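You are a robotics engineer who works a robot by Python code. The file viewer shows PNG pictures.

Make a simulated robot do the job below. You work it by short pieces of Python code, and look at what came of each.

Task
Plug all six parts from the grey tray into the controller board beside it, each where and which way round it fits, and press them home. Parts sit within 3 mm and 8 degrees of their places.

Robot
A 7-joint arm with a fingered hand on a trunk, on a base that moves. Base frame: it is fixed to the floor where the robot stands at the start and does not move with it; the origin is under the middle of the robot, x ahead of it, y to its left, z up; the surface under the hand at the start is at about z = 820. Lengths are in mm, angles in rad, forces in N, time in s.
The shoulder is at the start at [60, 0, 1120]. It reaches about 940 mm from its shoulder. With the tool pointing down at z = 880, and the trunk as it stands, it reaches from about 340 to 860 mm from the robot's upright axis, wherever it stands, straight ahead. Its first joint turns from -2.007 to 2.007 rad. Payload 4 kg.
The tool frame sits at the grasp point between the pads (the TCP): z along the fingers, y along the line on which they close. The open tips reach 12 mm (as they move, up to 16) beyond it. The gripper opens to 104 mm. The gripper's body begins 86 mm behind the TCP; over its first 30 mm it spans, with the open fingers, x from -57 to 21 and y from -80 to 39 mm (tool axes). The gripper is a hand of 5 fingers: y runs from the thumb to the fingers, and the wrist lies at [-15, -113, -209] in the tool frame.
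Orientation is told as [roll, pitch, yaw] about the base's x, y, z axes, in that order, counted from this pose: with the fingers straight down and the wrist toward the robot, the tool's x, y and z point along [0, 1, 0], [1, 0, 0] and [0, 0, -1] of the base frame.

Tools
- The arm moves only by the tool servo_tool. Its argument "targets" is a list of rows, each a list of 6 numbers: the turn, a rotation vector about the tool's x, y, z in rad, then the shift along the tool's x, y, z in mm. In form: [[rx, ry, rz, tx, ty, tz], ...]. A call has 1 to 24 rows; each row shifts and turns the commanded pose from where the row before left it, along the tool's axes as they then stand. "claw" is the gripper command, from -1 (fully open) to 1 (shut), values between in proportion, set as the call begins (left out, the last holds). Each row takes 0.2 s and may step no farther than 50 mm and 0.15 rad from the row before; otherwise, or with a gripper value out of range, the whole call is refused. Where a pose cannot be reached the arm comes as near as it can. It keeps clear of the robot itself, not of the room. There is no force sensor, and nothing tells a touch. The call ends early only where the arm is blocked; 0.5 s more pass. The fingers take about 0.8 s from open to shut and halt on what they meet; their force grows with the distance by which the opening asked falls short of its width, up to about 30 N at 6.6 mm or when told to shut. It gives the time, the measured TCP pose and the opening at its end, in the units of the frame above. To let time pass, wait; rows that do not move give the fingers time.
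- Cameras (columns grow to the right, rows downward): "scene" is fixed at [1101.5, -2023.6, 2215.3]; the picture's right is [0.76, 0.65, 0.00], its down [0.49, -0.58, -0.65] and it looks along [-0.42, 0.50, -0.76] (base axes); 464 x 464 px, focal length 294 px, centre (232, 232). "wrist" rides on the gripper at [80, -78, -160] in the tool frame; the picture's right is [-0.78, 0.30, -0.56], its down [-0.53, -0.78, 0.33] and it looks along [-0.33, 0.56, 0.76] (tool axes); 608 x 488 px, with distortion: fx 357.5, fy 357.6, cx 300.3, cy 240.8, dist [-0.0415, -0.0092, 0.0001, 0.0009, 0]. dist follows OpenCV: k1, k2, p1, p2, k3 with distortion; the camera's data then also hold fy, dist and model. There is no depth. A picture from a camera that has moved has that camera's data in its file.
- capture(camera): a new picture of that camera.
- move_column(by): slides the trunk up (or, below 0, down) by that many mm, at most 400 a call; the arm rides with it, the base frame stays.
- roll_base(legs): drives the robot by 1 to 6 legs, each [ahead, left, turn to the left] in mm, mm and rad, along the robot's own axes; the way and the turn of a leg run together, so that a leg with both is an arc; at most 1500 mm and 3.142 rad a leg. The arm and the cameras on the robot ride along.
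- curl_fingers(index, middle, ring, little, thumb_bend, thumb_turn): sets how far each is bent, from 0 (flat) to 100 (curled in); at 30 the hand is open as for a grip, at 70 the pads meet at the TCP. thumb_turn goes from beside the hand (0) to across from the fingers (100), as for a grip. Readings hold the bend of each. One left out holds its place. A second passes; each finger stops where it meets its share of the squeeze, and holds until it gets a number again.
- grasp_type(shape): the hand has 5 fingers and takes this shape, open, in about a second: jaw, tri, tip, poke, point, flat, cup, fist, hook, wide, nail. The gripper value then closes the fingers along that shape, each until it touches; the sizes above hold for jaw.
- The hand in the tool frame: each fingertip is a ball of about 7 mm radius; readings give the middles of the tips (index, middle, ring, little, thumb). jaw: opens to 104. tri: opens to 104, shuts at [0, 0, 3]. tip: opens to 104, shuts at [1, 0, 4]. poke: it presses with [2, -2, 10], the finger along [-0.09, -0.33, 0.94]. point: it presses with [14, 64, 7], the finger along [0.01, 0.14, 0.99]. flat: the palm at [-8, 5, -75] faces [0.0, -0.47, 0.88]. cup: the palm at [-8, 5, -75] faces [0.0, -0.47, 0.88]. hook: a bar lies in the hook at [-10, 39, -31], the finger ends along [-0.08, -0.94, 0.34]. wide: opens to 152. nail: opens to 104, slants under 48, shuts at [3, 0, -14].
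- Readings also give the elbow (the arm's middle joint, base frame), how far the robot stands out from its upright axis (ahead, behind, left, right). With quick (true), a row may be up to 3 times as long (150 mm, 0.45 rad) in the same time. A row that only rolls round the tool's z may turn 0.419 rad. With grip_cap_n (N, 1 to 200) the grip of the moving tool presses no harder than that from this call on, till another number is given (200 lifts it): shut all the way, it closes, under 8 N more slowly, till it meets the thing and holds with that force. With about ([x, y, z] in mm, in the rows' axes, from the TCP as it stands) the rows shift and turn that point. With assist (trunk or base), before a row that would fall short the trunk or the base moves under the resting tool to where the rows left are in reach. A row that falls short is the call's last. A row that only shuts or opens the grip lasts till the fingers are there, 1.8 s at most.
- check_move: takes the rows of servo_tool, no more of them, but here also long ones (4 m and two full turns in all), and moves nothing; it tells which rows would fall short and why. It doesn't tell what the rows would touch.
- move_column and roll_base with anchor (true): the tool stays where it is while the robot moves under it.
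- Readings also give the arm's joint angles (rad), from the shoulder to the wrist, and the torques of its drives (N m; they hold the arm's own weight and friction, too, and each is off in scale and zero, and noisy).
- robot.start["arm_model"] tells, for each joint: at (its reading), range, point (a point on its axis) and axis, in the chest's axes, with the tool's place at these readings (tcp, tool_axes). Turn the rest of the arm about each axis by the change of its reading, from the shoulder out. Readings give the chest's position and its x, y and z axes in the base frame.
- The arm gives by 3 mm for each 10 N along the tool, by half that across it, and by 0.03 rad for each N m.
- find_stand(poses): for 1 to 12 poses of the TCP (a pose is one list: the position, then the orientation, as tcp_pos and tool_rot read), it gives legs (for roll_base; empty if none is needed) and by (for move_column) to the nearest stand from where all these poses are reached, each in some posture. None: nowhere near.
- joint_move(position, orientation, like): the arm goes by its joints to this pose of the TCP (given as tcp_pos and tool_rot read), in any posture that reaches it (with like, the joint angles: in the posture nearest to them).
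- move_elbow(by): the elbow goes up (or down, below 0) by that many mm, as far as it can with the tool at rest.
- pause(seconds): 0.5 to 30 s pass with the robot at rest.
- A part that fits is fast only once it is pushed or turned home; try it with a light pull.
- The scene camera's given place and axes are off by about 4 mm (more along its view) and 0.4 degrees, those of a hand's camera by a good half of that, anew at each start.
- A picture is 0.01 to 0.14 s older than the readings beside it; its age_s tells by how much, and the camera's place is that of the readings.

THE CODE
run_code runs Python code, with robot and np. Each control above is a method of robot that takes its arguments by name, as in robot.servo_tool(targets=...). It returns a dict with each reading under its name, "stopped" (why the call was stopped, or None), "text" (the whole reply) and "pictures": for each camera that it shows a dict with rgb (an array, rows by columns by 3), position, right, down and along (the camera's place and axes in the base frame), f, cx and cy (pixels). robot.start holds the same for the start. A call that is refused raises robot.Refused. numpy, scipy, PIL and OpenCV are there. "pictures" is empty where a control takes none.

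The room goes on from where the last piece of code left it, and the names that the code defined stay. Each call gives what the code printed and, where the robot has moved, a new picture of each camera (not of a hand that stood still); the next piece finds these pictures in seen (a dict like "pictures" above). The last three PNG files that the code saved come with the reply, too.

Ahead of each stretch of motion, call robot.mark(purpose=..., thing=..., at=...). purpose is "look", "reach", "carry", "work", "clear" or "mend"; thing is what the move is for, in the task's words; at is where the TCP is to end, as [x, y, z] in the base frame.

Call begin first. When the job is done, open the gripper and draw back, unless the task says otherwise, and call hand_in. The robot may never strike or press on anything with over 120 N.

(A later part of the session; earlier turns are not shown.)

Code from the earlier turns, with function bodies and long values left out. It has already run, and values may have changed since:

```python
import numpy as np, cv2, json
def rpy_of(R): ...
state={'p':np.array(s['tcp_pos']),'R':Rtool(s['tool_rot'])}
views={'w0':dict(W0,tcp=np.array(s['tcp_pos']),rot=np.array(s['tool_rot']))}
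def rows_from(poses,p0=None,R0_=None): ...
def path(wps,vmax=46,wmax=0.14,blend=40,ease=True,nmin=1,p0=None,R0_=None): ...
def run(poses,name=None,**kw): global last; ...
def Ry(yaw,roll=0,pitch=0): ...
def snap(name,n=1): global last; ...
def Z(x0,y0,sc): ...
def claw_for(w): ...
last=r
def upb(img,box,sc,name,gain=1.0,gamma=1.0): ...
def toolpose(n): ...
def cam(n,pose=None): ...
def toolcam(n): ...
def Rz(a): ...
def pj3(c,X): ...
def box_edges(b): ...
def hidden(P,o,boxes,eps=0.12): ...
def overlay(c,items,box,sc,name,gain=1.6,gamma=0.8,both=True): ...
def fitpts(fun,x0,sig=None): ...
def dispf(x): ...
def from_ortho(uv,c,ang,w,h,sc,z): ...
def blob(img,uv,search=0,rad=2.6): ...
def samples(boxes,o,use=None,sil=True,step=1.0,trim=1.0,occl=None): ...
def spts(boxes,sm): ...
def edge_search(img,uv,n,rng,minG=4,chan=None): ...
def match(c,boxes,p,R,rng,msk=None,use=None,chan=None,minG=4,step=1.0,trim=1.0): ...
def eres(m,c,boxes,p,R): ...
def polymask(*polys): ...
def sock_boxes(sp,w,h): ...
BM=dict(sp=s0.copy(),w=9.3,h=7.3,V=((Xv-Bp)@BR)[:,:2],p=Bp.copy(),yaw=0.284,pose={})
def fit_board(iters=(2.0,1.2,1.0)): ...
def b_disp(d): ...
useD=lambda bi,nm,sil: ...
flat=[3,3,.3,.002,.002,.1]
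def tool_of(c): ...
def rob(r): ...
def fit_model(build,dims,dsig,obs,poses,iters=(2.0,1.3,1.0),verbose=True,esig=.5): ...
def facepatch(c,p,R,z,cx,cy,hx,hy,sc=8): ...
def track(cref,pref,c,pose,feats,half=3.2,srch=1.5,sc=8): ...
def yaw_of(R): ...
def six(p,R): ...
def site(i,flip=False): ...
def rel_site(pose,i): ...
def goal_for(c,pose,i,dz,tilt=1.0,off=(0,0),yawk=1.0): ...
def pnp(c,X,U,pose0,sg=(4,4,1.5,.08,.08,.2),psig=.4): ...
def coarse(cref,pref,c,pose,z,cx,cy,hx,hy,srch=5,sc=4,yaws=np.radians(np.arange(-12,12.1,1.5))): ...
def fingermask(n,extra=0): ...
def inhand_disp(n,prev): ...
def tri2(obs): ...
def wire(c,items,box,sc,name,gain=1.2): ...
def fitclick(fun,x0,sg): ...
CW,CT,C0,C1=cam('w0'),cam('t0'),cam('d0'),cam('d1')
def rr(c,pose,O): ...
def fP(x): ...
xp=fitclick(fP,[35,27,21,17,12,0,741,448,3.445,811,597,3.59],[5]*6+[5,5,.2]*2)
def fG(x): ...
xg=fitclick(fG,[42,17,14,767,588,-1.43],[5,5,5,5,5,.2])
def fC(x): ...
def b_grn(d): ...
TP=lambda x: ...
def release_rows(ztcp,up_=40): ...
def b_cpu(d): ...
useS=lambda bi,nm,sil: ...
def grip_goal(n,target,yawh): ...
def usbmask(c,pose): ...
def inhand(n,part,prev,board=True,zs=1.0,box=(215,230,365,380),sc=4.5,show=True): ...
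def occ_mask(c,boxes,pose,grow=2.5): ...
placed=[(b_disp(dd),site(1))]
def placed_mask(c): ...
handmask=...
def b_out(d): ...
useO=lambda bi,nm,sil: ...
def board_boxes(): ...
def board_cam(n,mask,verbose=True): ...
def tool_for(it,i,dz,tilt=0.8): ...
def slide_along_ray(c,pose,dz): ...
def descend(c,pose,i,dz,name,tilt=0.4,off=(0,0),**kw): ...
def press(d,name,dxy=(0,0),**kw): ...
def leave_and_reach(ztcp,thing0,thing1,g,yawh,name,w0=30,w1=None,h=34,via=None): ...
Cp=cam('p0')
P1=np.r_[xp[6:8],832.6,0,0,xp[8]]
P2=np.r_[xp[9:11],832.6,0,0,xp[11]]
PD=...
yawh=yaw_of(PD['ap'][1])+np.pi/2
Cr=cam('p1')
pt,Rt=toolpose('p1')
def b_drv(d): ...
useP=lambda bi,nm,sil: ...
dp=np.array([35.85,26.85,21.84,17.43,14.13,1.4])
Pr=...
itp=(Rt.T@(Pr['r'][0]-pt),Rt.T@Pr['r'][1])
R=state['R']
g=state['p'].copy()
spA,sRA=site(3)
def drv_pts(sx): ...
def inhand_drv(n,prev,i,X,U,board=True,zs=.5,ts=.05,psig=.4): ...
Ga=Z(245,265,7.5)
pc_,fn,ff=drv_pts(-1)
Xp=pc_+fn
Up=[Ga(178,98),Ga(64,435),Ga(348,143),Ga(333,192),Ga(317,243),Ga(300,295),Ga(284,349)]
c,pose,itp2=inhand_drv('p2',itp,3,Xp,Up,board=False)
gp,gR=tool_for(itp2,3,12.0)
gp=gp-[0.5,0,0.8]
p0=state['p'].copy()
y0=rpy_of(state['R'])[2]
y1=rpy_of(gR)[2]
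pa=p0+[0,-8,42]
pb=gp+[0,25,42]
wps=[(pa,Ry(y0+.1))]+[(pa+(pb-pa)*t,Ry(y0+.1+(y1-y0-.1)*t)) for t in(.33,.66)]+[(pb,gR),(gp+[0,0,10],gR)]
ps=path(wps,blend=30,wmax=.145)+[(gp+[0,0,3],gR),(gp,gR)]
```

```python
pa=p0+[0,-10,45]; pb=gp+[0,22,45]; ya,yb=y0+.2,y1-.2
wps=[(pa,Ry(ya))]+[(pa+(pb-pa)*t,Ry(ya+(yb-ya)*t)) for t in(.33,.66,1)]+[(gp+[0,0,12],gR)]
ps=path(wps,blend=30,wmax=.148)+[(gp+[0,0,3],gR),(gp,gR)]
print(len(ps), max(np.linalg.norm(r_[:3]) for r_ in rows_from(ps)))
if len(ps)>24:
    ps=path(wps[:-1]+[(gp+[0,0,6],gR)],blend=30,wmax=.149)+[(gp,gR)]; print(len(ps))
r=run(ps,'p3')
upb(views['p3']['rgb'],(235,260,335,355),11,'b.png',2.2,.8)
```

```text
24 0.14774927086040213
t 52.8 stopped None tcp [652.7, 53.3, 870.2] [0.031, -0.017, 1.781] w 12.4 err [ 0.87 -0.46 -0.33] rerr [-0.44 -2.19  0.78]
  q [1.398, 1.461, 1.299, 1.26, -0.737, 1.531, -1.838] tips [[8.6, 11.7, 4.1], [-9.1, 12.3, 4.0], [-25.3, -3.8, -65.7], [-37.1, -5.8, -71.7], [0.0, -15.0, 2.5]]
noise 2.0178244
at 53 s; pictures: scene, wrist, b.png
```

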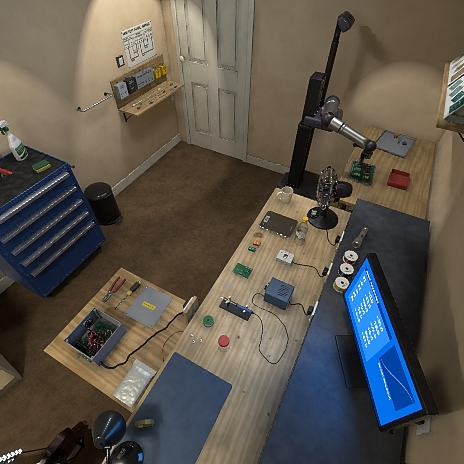

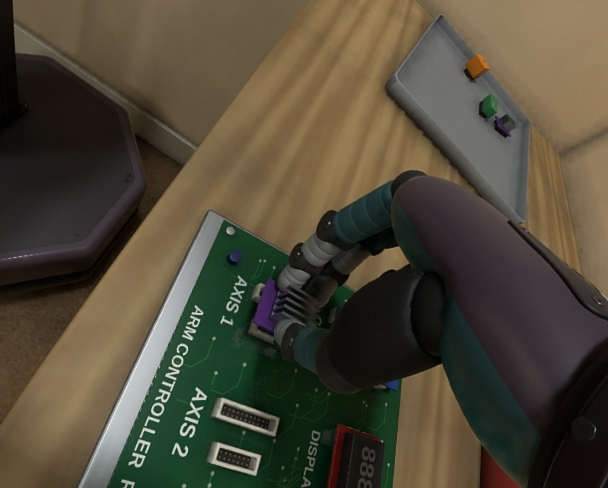

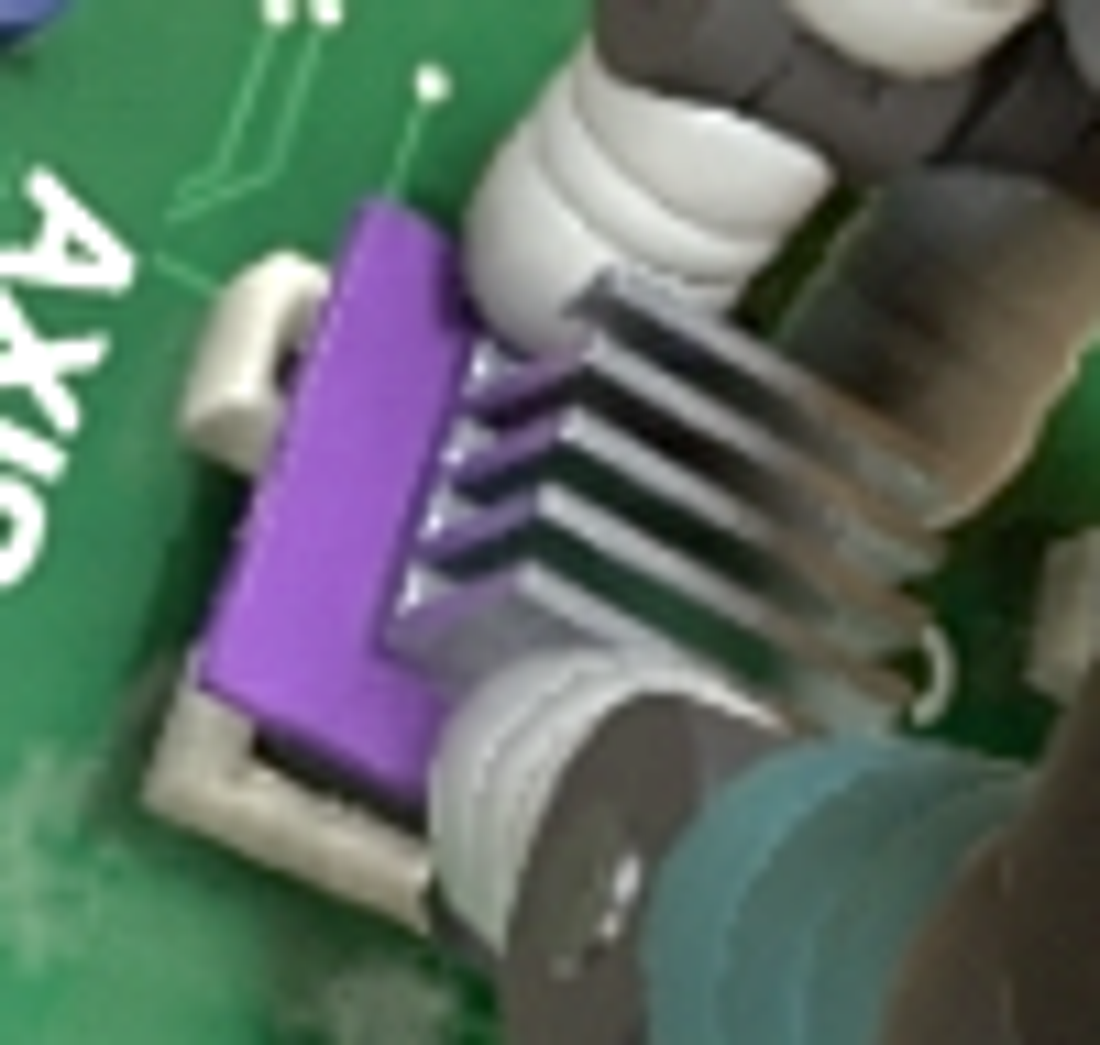

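```python
Gb=Z(235,260,11)
Up=[Gb(372,190),Gb(196,685),Gb(620,256),Gb(597,330),Gb(575,408),Gb(552,486),Gb(528,564)]
c_3,posep3,itp3=inhand_drv('p3',itp2,3,Xp,Up)
print('tq',last['joint torques'])
```

```text
board fit [0.95 0.03 0.3 ] [1.28 1.61 1.24] sd [0.04 0.05 0.09] edges 174 0.39 outline 120 0.15 vias 10 0.15
pnp rms 0.19
dims [35.85 26.85 21.84 17.43 14.13  1.4 ] rms [(0.42, 60)] [0.25]
h [653.06  52.61 858.75] deg [-1.48  1.99 15.1 ] sd [0.13 0.24 0.43] [0.48 0.49 0.42]
tool [652.77  53.22 870.75] cmd [651.83  53.76 870.53] in tool [-0.51 -0.87 11.97]
REL SITE [-0.73 -1.17 11.37] [-0.88  2.32 -1.31]
tq [-0.62, -19.55, 6.71, 0.06, 0.8, 0.25, -0.02]
at 53 s; pictures: a.png
```

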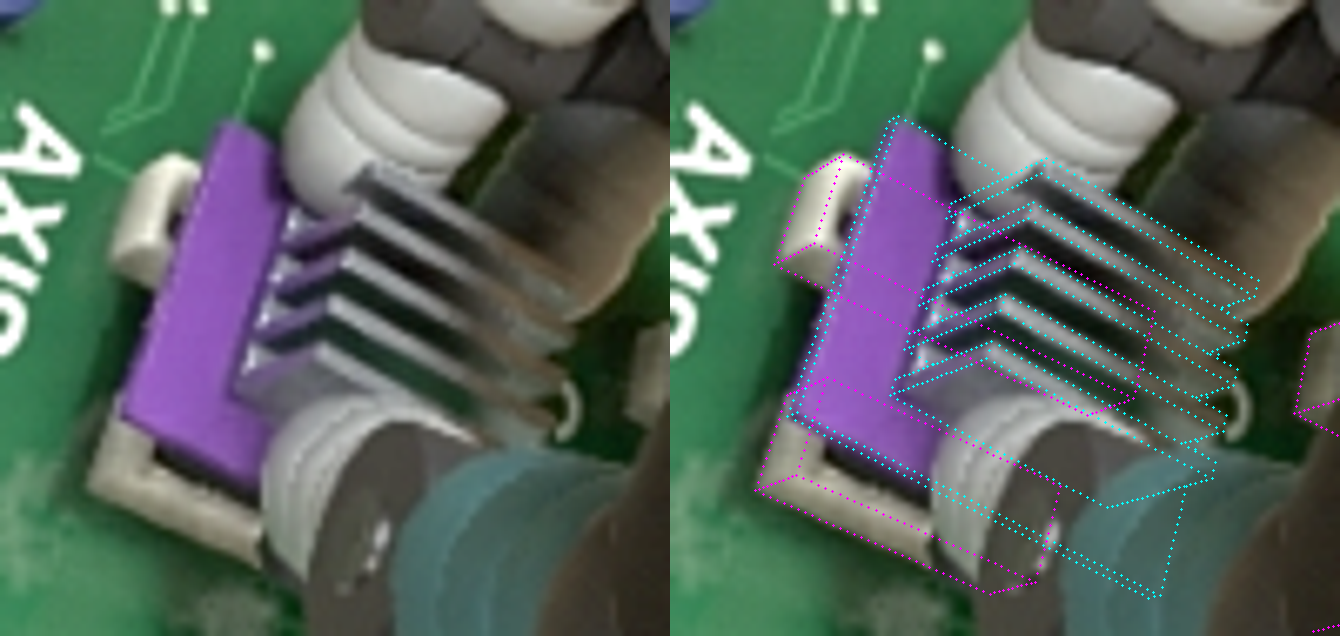

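```python
useF=lambda bi,nm,sil: (bi==0 and sil) or (bi>0 and nm in('t0','t2'))
def refine_drv(c,n,pose,X,U,z0,i,zs=.5,ts=.05,psig=.4):
    x=six(*pose); x[2]=z0
    _,P3,M=fit_model(b_drv,dp,[1e-3]*6,[dict(c=c,k='h',use=useF,mask=fingermask(n,-3),pts=(np.array(X),np.array(U)),psig=psig,minG=8)],{'h':(x,[3,3,zs,ts,ts,.1])},iters=(1.2,1,1),esig=.8); pose=P3['h']
    print('REL SITE',*rel_site(pose,i)); return pose
pose=refine_drv(c_3,'p3',posep3,Xp,Up,posep3[0][2]+.3,3)
overlay(c_3,[(b_drv(dp),*pose,(0,255,255))],(235,260,335,355),6.7,'a.png',2.0)
```

```text
dims [35.85 26.85 21.84 17.43 14.13  1.4 ] rms [(0.28, 235)] [0.26]
h [653.04  52.25 858.93] deg [-1.67  2.13 14.55] sd [0.13 0.25 0.38] [0.36 0.4  0.31]
REL SITE [-0.85 -1.5  11.54] [-1.05  2.5  -1.86]
at 53 s; pictures: a.png
```

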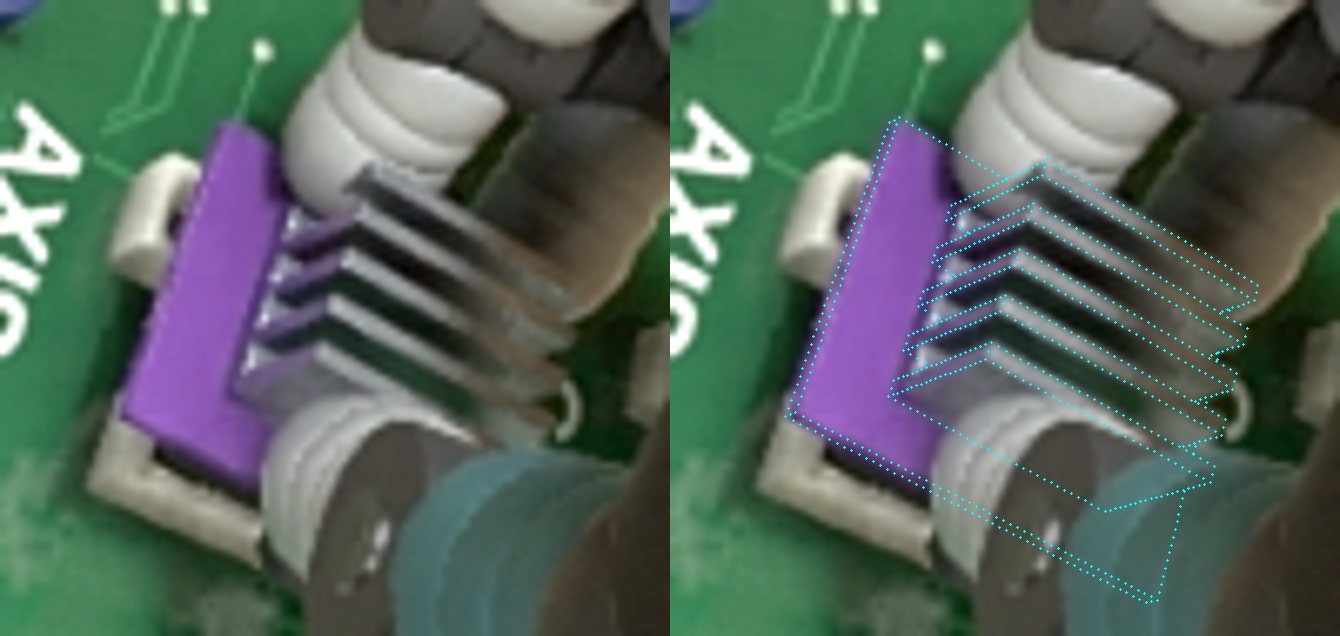

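```python
def descend(c,pose,i,dz,name,tilt=0.6,off=(0,0),**kw):
    gp,gR=goal_for(c,pose,i,dz,tilt=tilt,off=off); p0=state['p']; mid=np.r_[gp[:2],p0[2]-1.5]
    r=run([(mid,gR),((2*mid+gp)/3,gR),((mid+2*gp)/3,gR),(gp,gR)],name,**kw); print('tq',np.array(r['joint torques'])); return r
p_,R_=tool_of(c_3); itp3=(R_.T@(pose[0]-p_),R_.T@pose[1])
descend(c_3,pose,3,3.0,'p4',off=(-.4,-.1))
upb(views['p4']['rgb'],(235,260,335,355),11,'b.png',2.2,.8)
```

```text
t 53.8 stopped None tcp [652.4, 55.4, 865.7] [0.007, -0.033, 1.817] w 12.5 err [0.69 0.28 3.71] rerr [2.67 0.06 3.75]
  q [1.396, 1.478, 1.299, 1.253, -0.738, 1.538, -1.883] tips [[8.6, 11.7, 4.1], [-9.1, 12.3, 4.0], [-25.3, -3.8, -65.7], [-37.1, -5.8, -71.7], [0.0, -15.0, 2.5]]
noise 2.1243212
tq [ -1.13 -17.28   5.07  -0.63   0.09  -0.02  -0.16]
at 54 s; pictures: scene, wrist, b.png
```

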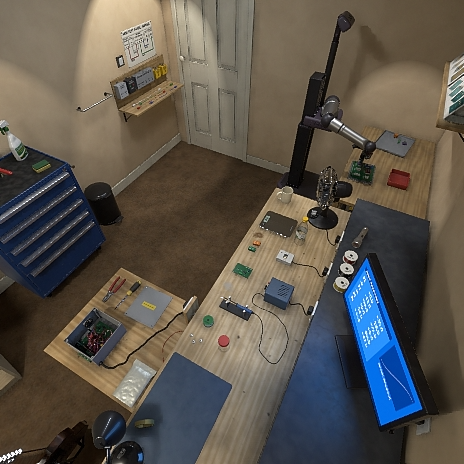

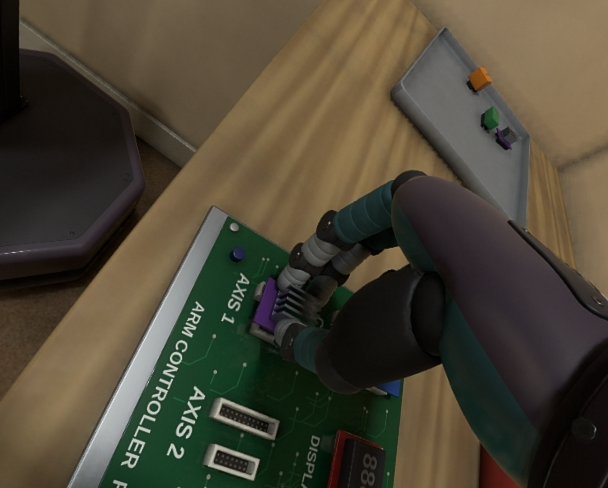

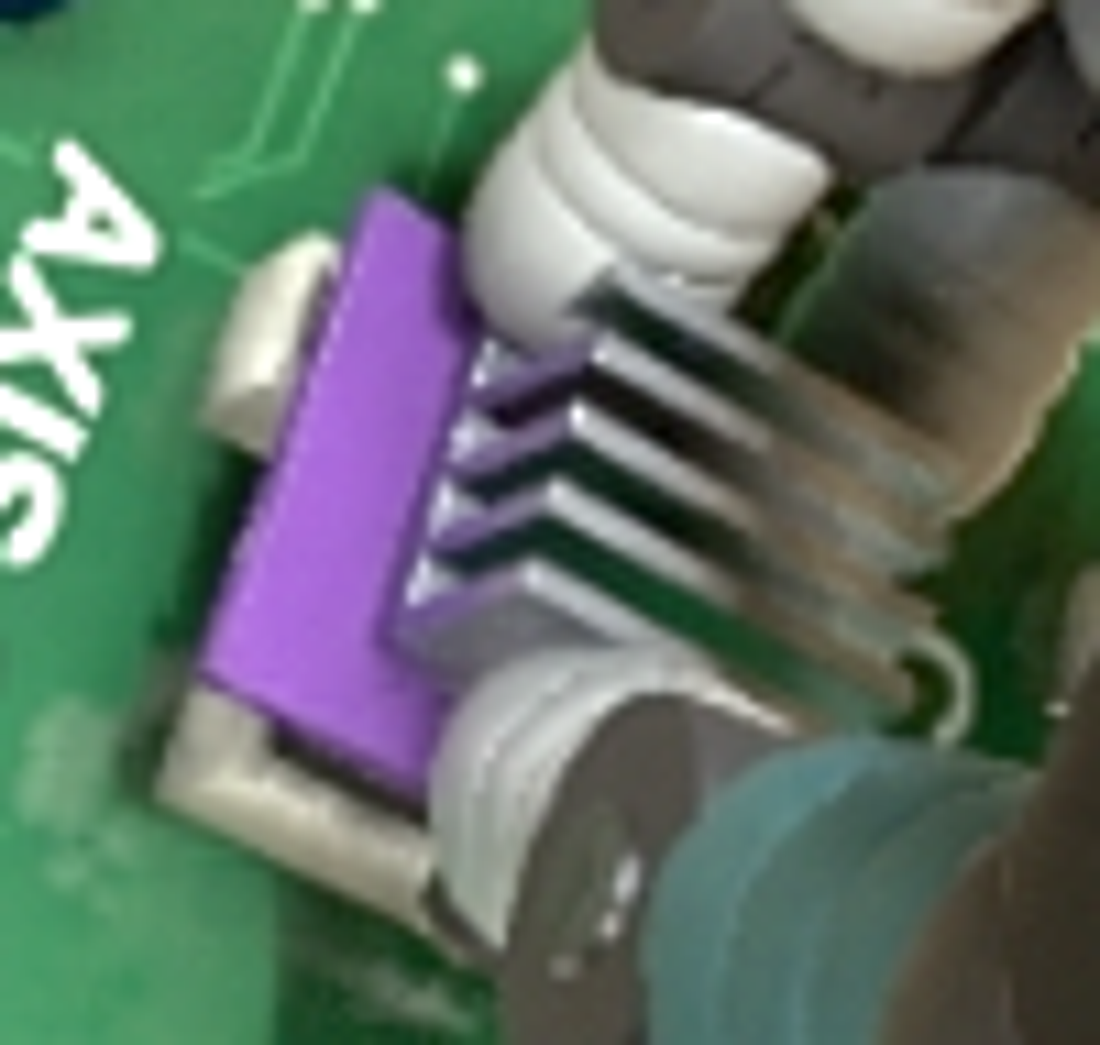

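```python
def drv_step(n,prev,i,X,U):
    c,pose,it=inhand_drv(n,prev,i,X,U); p_,R_=tool_of(c)
    pose=refine_drv(c,n,pose,X,U,(p_+R_@prev[0])[2],i)
    return c,pose,(R_.T@(pose[0]-p_),R_.T@pose[1])
Up=[Gb(378,180),Gb(197,681),Gb(622,254),Gb(601,328),Gb(579,404),Gb(556,480),Gb(531,558)]
c_4,posep4,itp4=drv_step('p4',itp3,3,Xp,Up)
```

```text
board fit [ 0.39 -0.24 -0.28] [1.8  1.74 1.17] sd [0.04 0.04 0.08] edges 163 0.41 outline 120 0.15 vias 11 0.13
pnp rms 0.2
dims [35.85 26.85 21.84 17.43 14.13  1.4 ] rms [(0.47, 51)] [0.25]
h [653.33  54.69 853.18] deg [-0.14  1.76 17.61] sd [0.14 0.26 0.43] [0.51 0.51 0.44]
tool [653.06  54.69 865.17] cmd [651.71  55.12 861.99] in tool [-0.35 -0.47 11.98]
REL SITE [0.12 0.75 5.8 ] [0.38 1.73 1.2 ]
dims [35.85 26.85 21.84 17.43 14.13  1.4 ] rms [(0.3, 208)] [0.24]
h [653.33  54.17 853.44] deg [-0.79  1.8  16.89] sd [0.14 0.26 0.39] [0.37 0.44 0.34]
REL SITE [-0.03  0.25  6.05] [-0.24  1.95  0.48]
at 54 s; pictures: a.png
```

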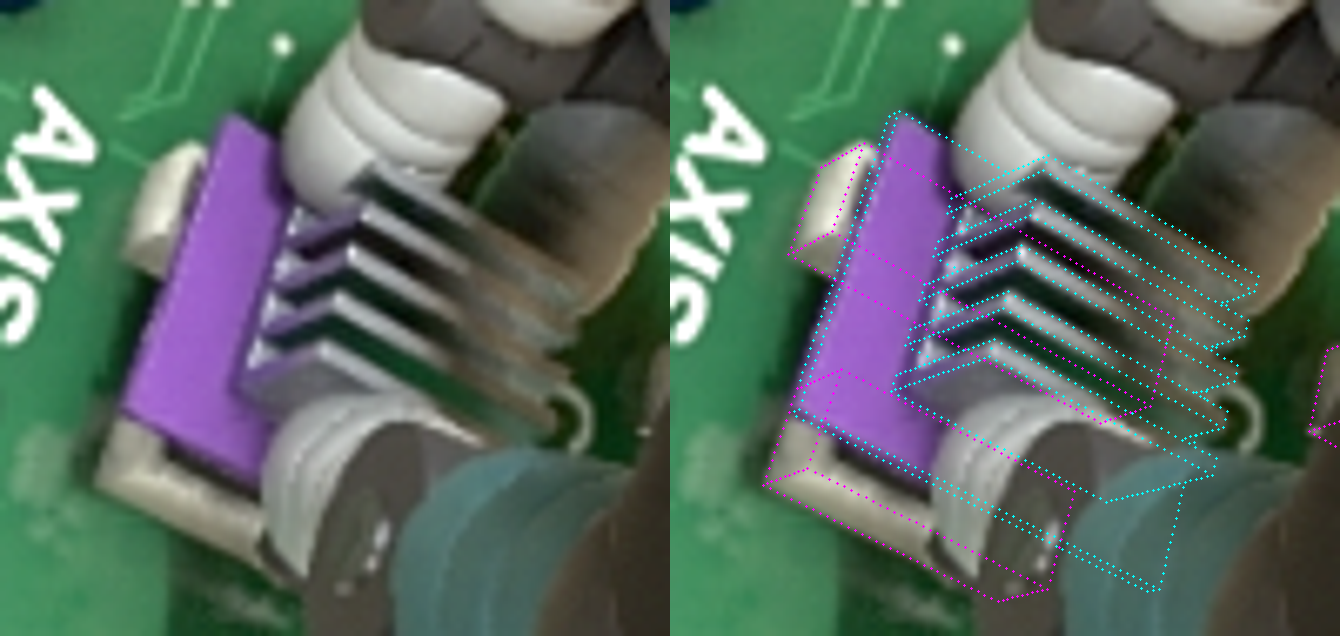

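```python
robot.mark(purpose="work",thing="near driver module",at=[653,54.5,859])
press(8,'p5',(-.3,-.2))
upb(views['p5']['rgb'],(235,260,335,355),11,'b.png',2.2,.8)
```

```text
t 54.8 stopped None tcp [652.1, 55.3, 858.9] [0.005, -0.031, 1.817] w 12.6 err [0.62 0.46 4.91] rerr [ 1.21 -2.36  3.69]
  q [1.396, 1.485, 1.292, 1.253, -0.742, 1.529, -1.888] tips [[8.2, 11.2, 3.6], [-9.4, 12.8, 3.4], [-25.3, -3.8, -65.7], [-37.1, -5.8, -71.7], [0.5, -15.2, 1.8]]
noise 2.1442072
tq [ -1.49 -15.83   3.97  -0.49  -0.19  -0.28  -0.16]
at 55 s; pictures: scene, wrist, b.png
```

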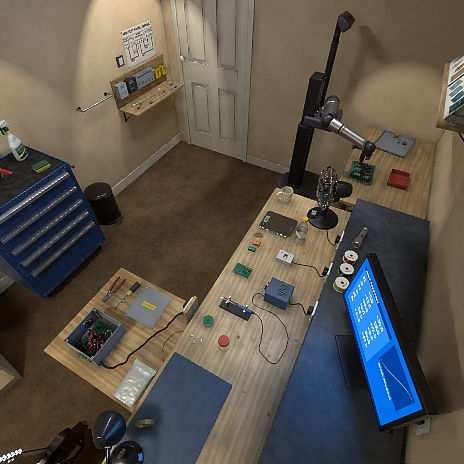

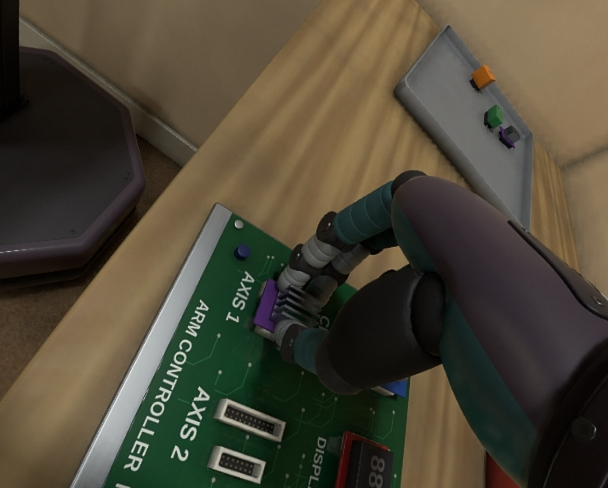

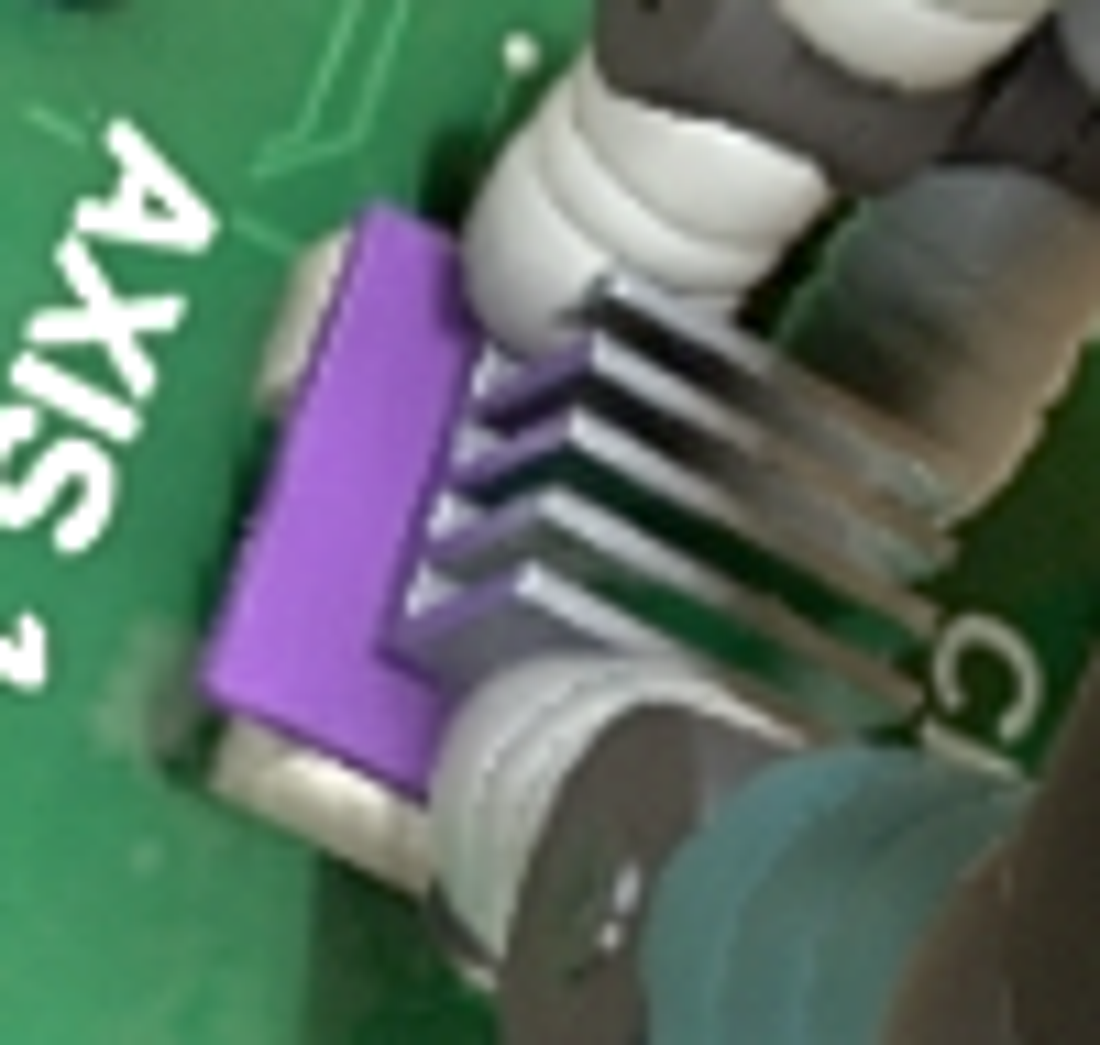

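```python
Up=[Gb(374,194),Gb(196,694),Gb(620,264),Gb(598,336),Gb(576,412),Gb(553,489),Gb(528,566)]
c_5,posep5,itp5=drv_step('p5',itp4,3,Xp,Up)
press(6,'p6')
upb(views['p6']['rgb'],(235,260,335,355),11,'b.png',2.2,.8)
c0=cam('p6'); p_,R_=tool_of(c0); c_6=board_cam('p6',occ_mask(c0,b_drv(dp),(p_+R_@itp5[0],R_@itp5[1]),3)|handmask|fingermask('p6',4)|placed_mask(c0)); print(tool_of(c_6)[0])
```

```text
board fit [-0.06 -0.08 -0.39] [-0.01  1.05  0.76] sd [0.04 0.03 0.08] edges 149 0.42 outline 118 0.14 vias 11 0.15
pnp rms 0.2
dims [35.85 26.85 21.84 17.43 14.13  1.4 ] rms [(0.36, 62)] [0.23]
h [653.24  54.15 848.26] deg [-0.44  0.15 17.39] sd [0.12 0.25 0.42] [0.47 0.46 0.37]
tool [652.52  55.04 859.53] cmd [651.48  54.84 853.99] in tool [-0.55 -1.39 11.23]
REL SITE [-0.11  0.25  0.87] [-0.38  0.27  0.98]
dims [35.85 26.85 21.84 17.43 14.13  1.4 ] rms [(0.25, 234)] [0.25]
h [653.29  54.1  848.25] deg [-0.68 -0.09 17.09] sd [0.13 0.25 0.38] [0.36 0.38 0.3 ]
REL SITE [-0.09  0.2   0.86] [-0.68  0.11  0.67]
t 55.3 stopped None tcp [651.0, 55.1, 857.9] [0.003, -0.033, 1.817] w 13.2 err [-0.48  0.26  9.91] rerr [ 3.63 -3.81  3.62]
  q [1.395, 1.487, 1.292, 1.251, -0.742, 1.527, -1.892] tips [[8.2, 11.2, 3.6], [-9.3, 12.3, 2.9], [-25.3, -3.8, -65.7], [-37.1, -5.8, -71.7], [-0.5, -15.9, 2.9]]
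noise 2.0683348
tq [ -1.79 -12.63   0.9   -0.18  -1.19  -0.97  -0.35]
board fit [1.03 0.24 0.29] [-0.29  0.01  0.77] sd [0.04 0.03 0.08] edges 152 0.4 outline 118 0.17 vias 10 0.12
[652.4   55.31 858.82]
at 55 s; pictures: scene, wrist, a.png, b.png
```

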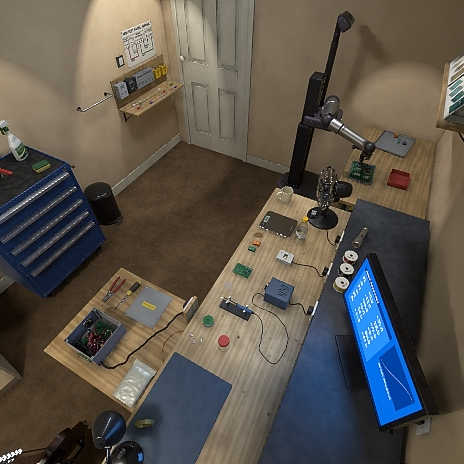

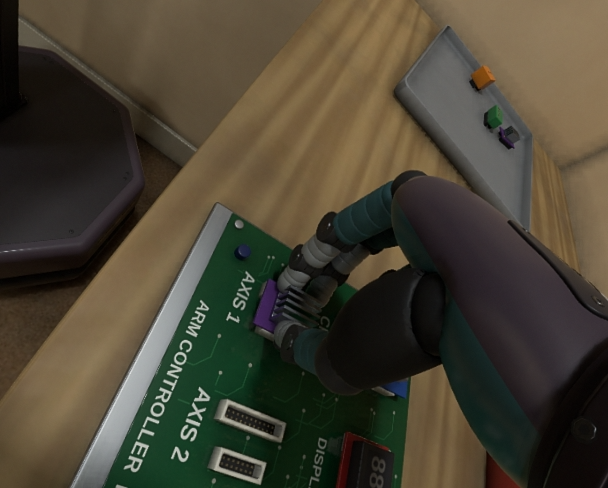

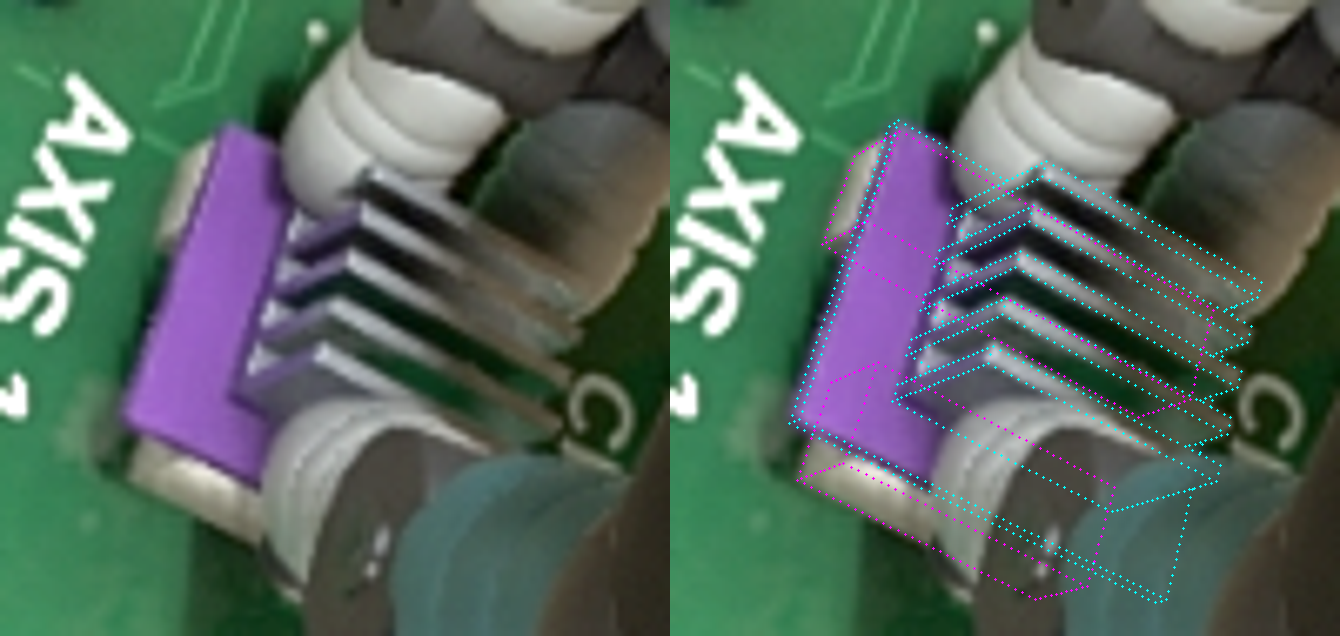

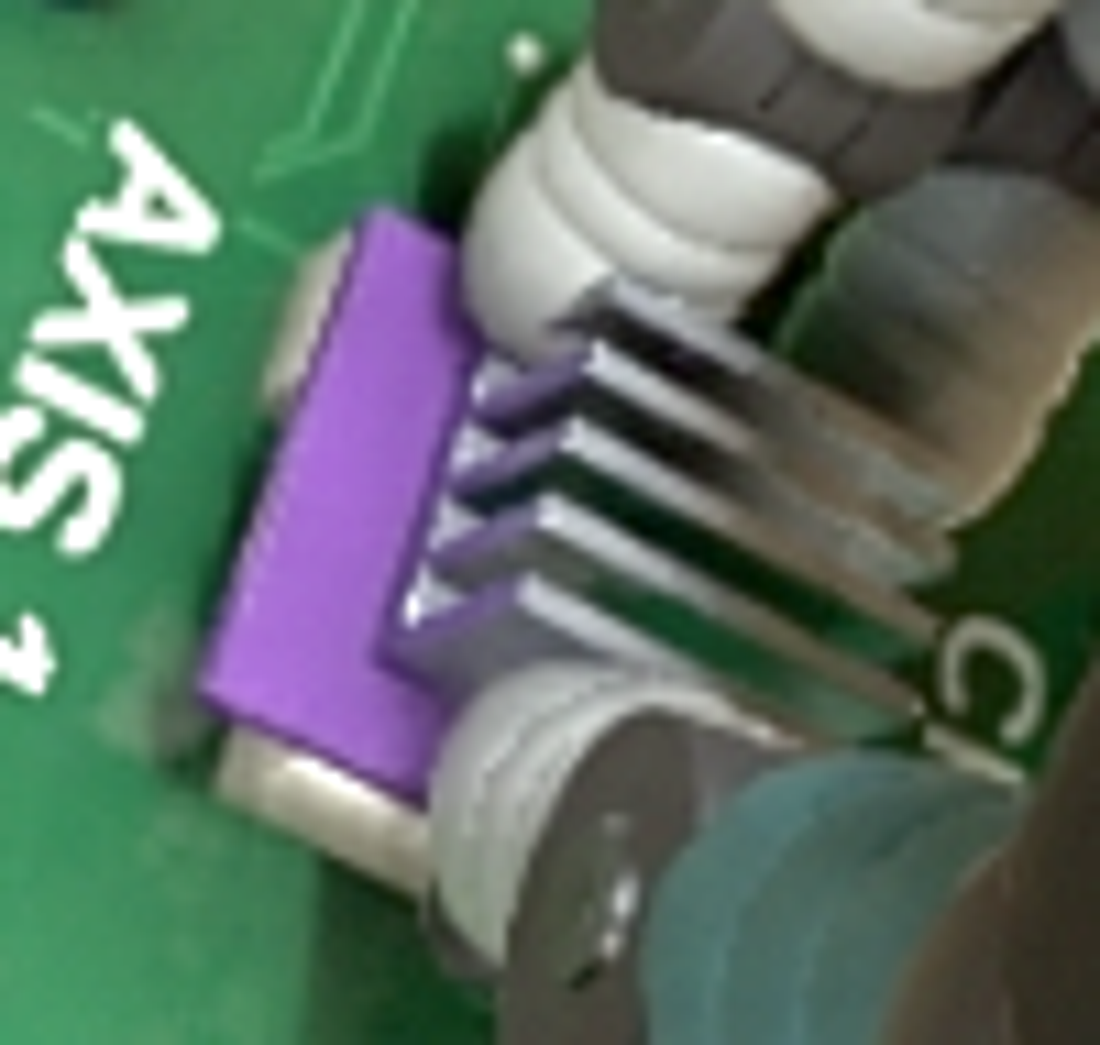

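```python
placed.append(([(0,0,dp[0],dp[1],-1.6,0),(0,0,dp[2],dp[3],0,dp[4])],site(3)))
g=np.r_[812.2,597.6,844.5]; yawh=np.radians(205.8-90)
print(robot.find_stand(poses=[list(g)+[0,0,yawh],list(g+[0,0,55])+[0,0,yawh]])['text'])
ps=release_rows(858.5); pre=g+[0,0,34]; Rg=Ry(yawh)
ps2=path([(ps[-1][0]+[0,12,42],state['R']),(pre+[0,-45,28],Rg),(pre,Rg)],p0=ps[-1][0],R0_=ps[-1][1],blend=35)
print(len(ps2)); print(robot.check_move(targets=rows_from(ps+ps2+[(g,Rg)]))['text'])
```

```text
legs: [[75.0, 75.0, 0.0]]
by: 0.0
15
every row is in reach
fingertips at the last pose, as now bent (base frame): [[798.0, 604.0, 841.0], [814.0, 612.0, 842.0], [836.0, 605.0, 910.0], [847.0, 609.0, 916.0], [818.0, 583.0, 842.0]]
at 55 s; pictures: scene, wrist
```

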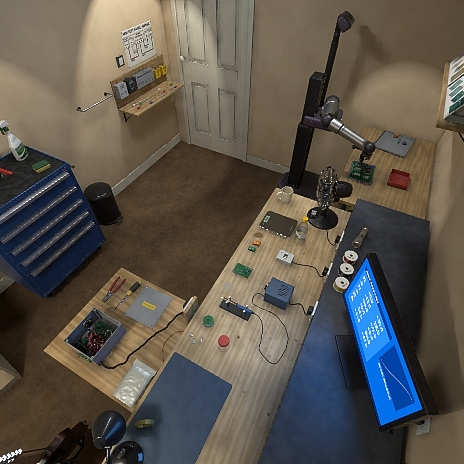

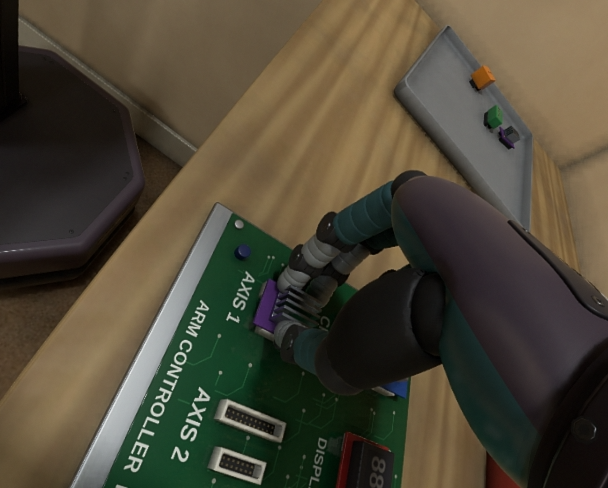

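```python
r=leave_and_reach(858.5,"near driver module","far driver module",g,yawh,'q0',w0=28)
v,_=snap('q0',6); Cp=cam('q0')
P2pose=(np.r_[812.2,597.6,832.6],Rz(np.radians(205.8)))
overlay(Cp,[(b_drv(dp),*P2pose,(0,255,255)),(b_grn(xg),*TP(xg[3:6]),(255,0,255))],(150,220,320,380),4,'a.png',2)
```

```text
15 every row is in reach
fingertips at the last pose, as now bent (base frame): [[799.0, 604.0, 875.0], [814.0, 613.0, 876.0], [836.0, 605.0, 944.0], [847.0, 609.0, 950.0], [818.0, 584.0, 876.0]]
t 56.5 stopped None tcp [652.3, 55.3, 874.7] [0.008, -0.031, 1.817] w 29.6 err [0.82 0.46 2.2 ] rerr [0.49 0.55 3.78]
  q [1.401, 1.456, 1.3, 1.264, -0.719, 1.541, -1.878] tips [[9.2, 21.2, 3.9], [-9.3, 21.2, 3.0], [-24.1, -7.6, -58.2], [-36.0, -7.8, -62.6], [-0.3, -22.3, 2.7]]
t 61.1 stopped None tcp [811.0, 598.1, 877.5] [0.002, 0.001, 2.024] w 29.5 err [-1.2  0.5 -1. ] rerr [-1.77  1.36  2.91]
  q [0.028, 1.559, 1.304, 0.393, -0.67, 1.44, -1.55] tips [[9.2, 21.2, 3.9], [-9.3, 21.2, 3.0], [-25.2, -6.7, -55.3], [-35.6, -7.8, -61.9], [-0.3, -22.3, 2.7]]
noise 4.9895196
noise 2.9985964
at 61 s; pictures: scene, wrist, a.png
```

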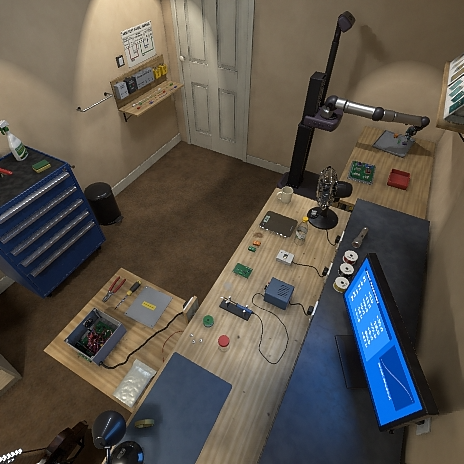

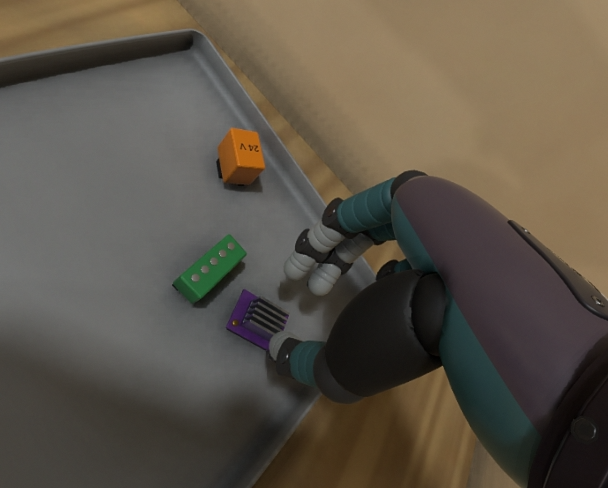

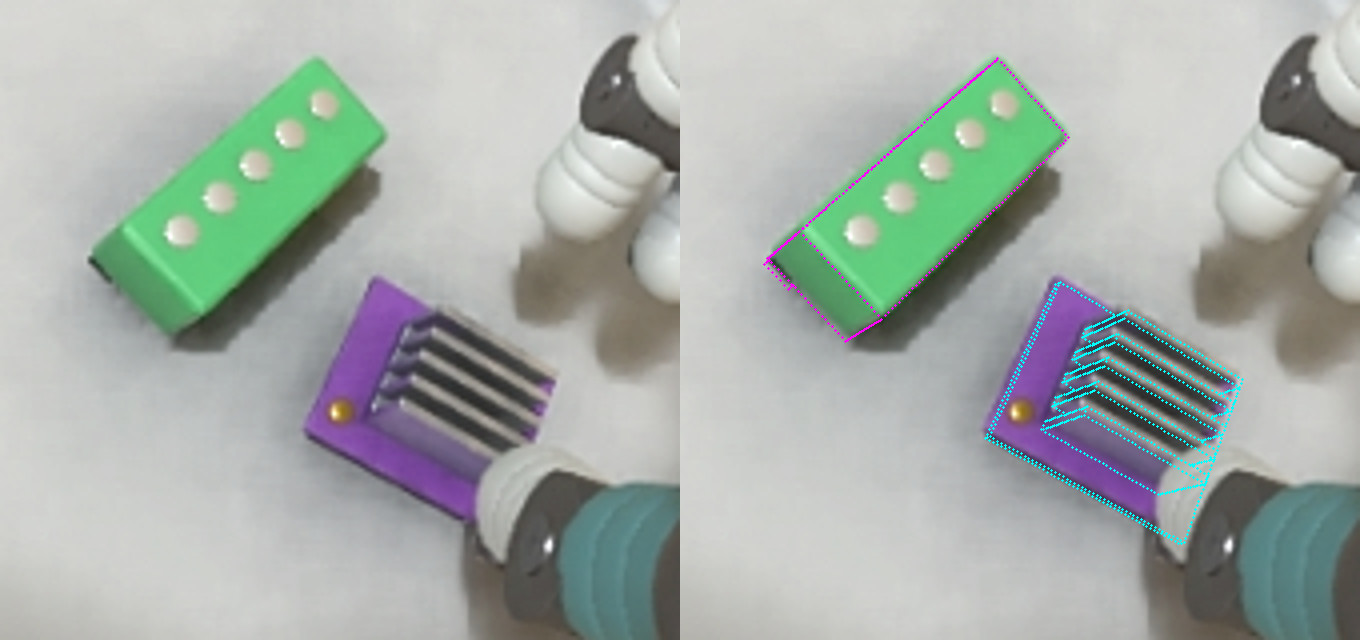

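```python
_,Pq,M=fit_model(b_drv,dp,[1e-3]*6,[dict(c=Cp,k='r',use=useF,mask=fingermask('q0'),minG=8)],{'r':(six(*P2pose)+[-.5,.4,0,0,0,0],flat)},iters=(1.5,1.2,1))
pt,Rt=toolpose('q0'); print('tool',pt)
yawh=yaw_of(Pq['r'][1])%(2*np.pi)-np.pi/2
g=Pq['r'][0]-Ry(yawh)@[0.0,-.5,0]; g[2]=844.4
gp,gR=grip_goal('q0',g,yawh); print(g,gp,np.degrees(yawh))
ps=path([(gp+[0,0,12],gR)],vmax=16,ease=False)+[(gp+[0,0,4],gR),(gp,gR)]
r=run(ps,'q1',claw=claw_for(25))
v,_=snap('q1',6); Cr=cam('q1')
_,Pr,M=fit_model(b_drv,dp,[1e-3]*6,[dict(c=Cr,k='r',use=useP,mask=fingermask('q1')|occ_mask(Cr,[(0,0,dp[2],dp[3],0,dp[4])],Pq['r'],.5))],{'r':(six(*Pq['r']),[3,3,.3,.002,.002,.006])},iters=(3,2,1.2,1))
pt,Rt=toolpose('q1'); itq=(Rt.T@(Pr['r'][0]-pt),Rt.T@Pr['r'][1]); print('tool',pt,'in tool',itq[0])
overlay(Cr,[(b_drv(dp),*Pr['r'],(0,255,255))],(235,245,345,360),6,'a.png',2)
```

```text
dims [35.85 26.85 21.84 17.43 14.13  1.4 ] rms [(0.29, 402)] []
r [810.92 597.67 832.79] deg [  -0.06   -0.02 -154.1 ] sd [0.05 0.14 0.25] [0.1  0.11 0.17]
tool [810.96 597.92 878.48]
[810.7  598.12 844.4 ] [811.94 597.8  844.42] 115.89559405141553
t 62.4 stopped None tcp [812.3, 599.8, 844.5] [0.003, 0.001, 2.024] w 24.6 err [0.36 2.   0.08] rerr [-2.21  2.26  1.24]
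  q [0.01, 1.611, 1.288, 0.356, -0.665, 1.417, -1.59] tips [[8.8, 19.9, 3.8], [-9.1, 20.0, 4.0], [-25.1, -6.9, -56.5], [-37.0, -8.5, -62.4], [-1.6, -21.5, 3.2]]
noise 2.7928672
noise 1.279076
dims [35.85 26.85 21.84 17.43 14.13  1.4 ] rms [(0.32, 69)] []
r [811.53 599.6  832.9 ] deg [  -0.07   -0.06 -153.04] sd [0.08 0.16 0.28] [0.11 0.11 0.27]
tool [812.15 599.1  845.17] in tool [ 0.31  0.72 12.27]
at 62 s; pictures: scene, wrist, a.png
```

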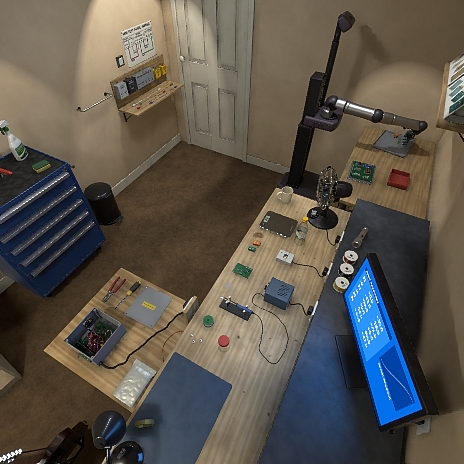

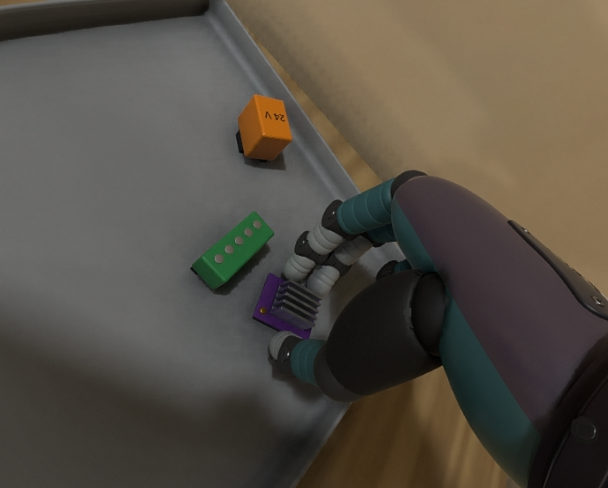

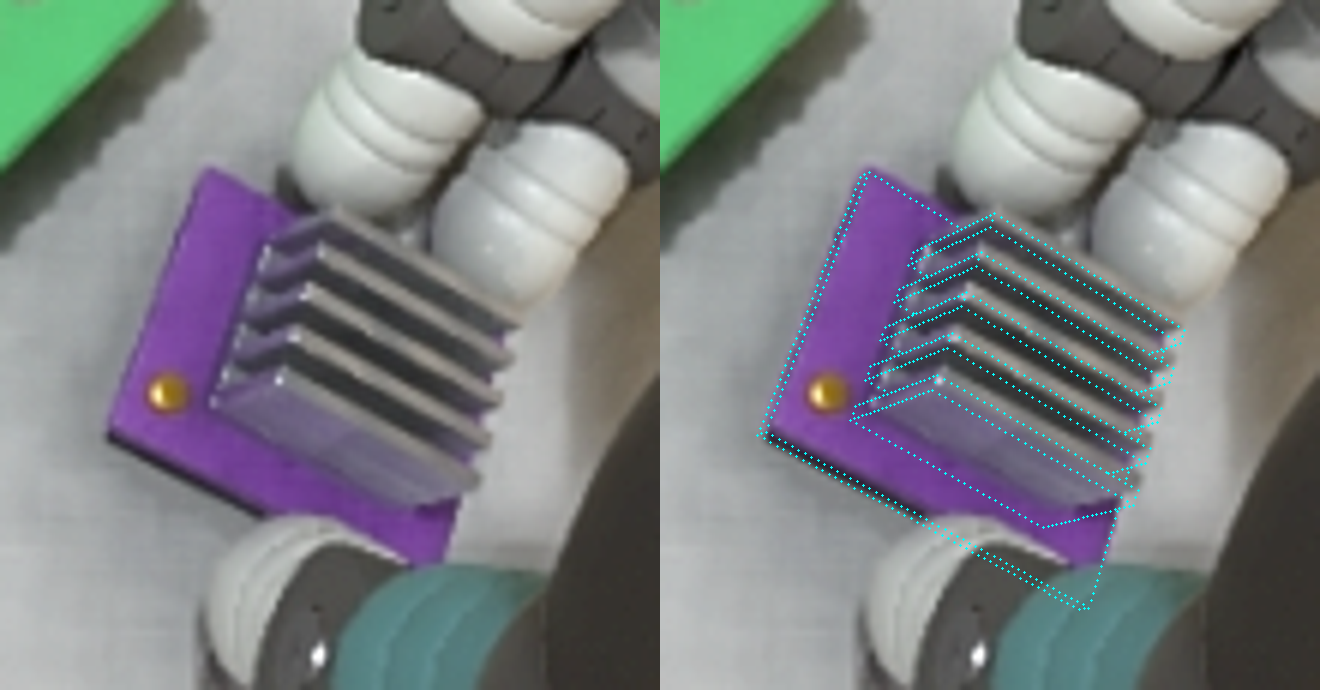

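```python
R=state['R']; g=state['p'].copy()
r=run([(g,R)]*3,claw=1.0,grip_cap_n=12)
spA,sRA=site(4)
robot.mark(purpose="carry",thing="far driver module",at=(spA+[0,0,12]).tolist())
y0=rpy_of(R)[2]
r=run([(g+[0,0,6],R),(g+[0,-1,20],Ry(y0-.04)),(g+[-2,-4,36],Ry(y0-.16))],'q2')
upb(views['q2']['rgb'],(235,260,335,355),11,'b.png',1.8,.8)
```

```text
t 64.1 stopped None tcp [812.2, 599.8, 844.8] [0.002, 0.001, 2.024] w 14.1 err [0.26 2.   0.38] rerr [-1.77  1.36  1.24]
  q [0.01, 1.611, 1.288, 0.356, -0.665, 1.415, -1.59] tips [[9.2, 12.5, 3.8], [-9.3, 13.0, 4.0], [-24.4, -7.0, -63.2], [-35.8, -8.2, -67.6], [-0.3, -14.9, 2.5]]
t 65.3 stopped None tcp [809.5, 594.3, 881.4] [-0.003, 0.001, 1.866] w 14.1 err [-0.44  0.5   0.98] rerr [-0.09 -3.16  3.24]
  q [0.157, 1.539, 1.333, 0.639, -0.731, 1.255, -1.344] tips [[9.2, 12.5, 3.8], [-9.3, 13.0, 4.0], [-25.5, -5.6, -64.9], [-36.8, -4.8, -69.6], [-0.3, -14.9, 2.5]]
noise 1.4282818
at 65 s; pictures: scene, wrist, b.png
```

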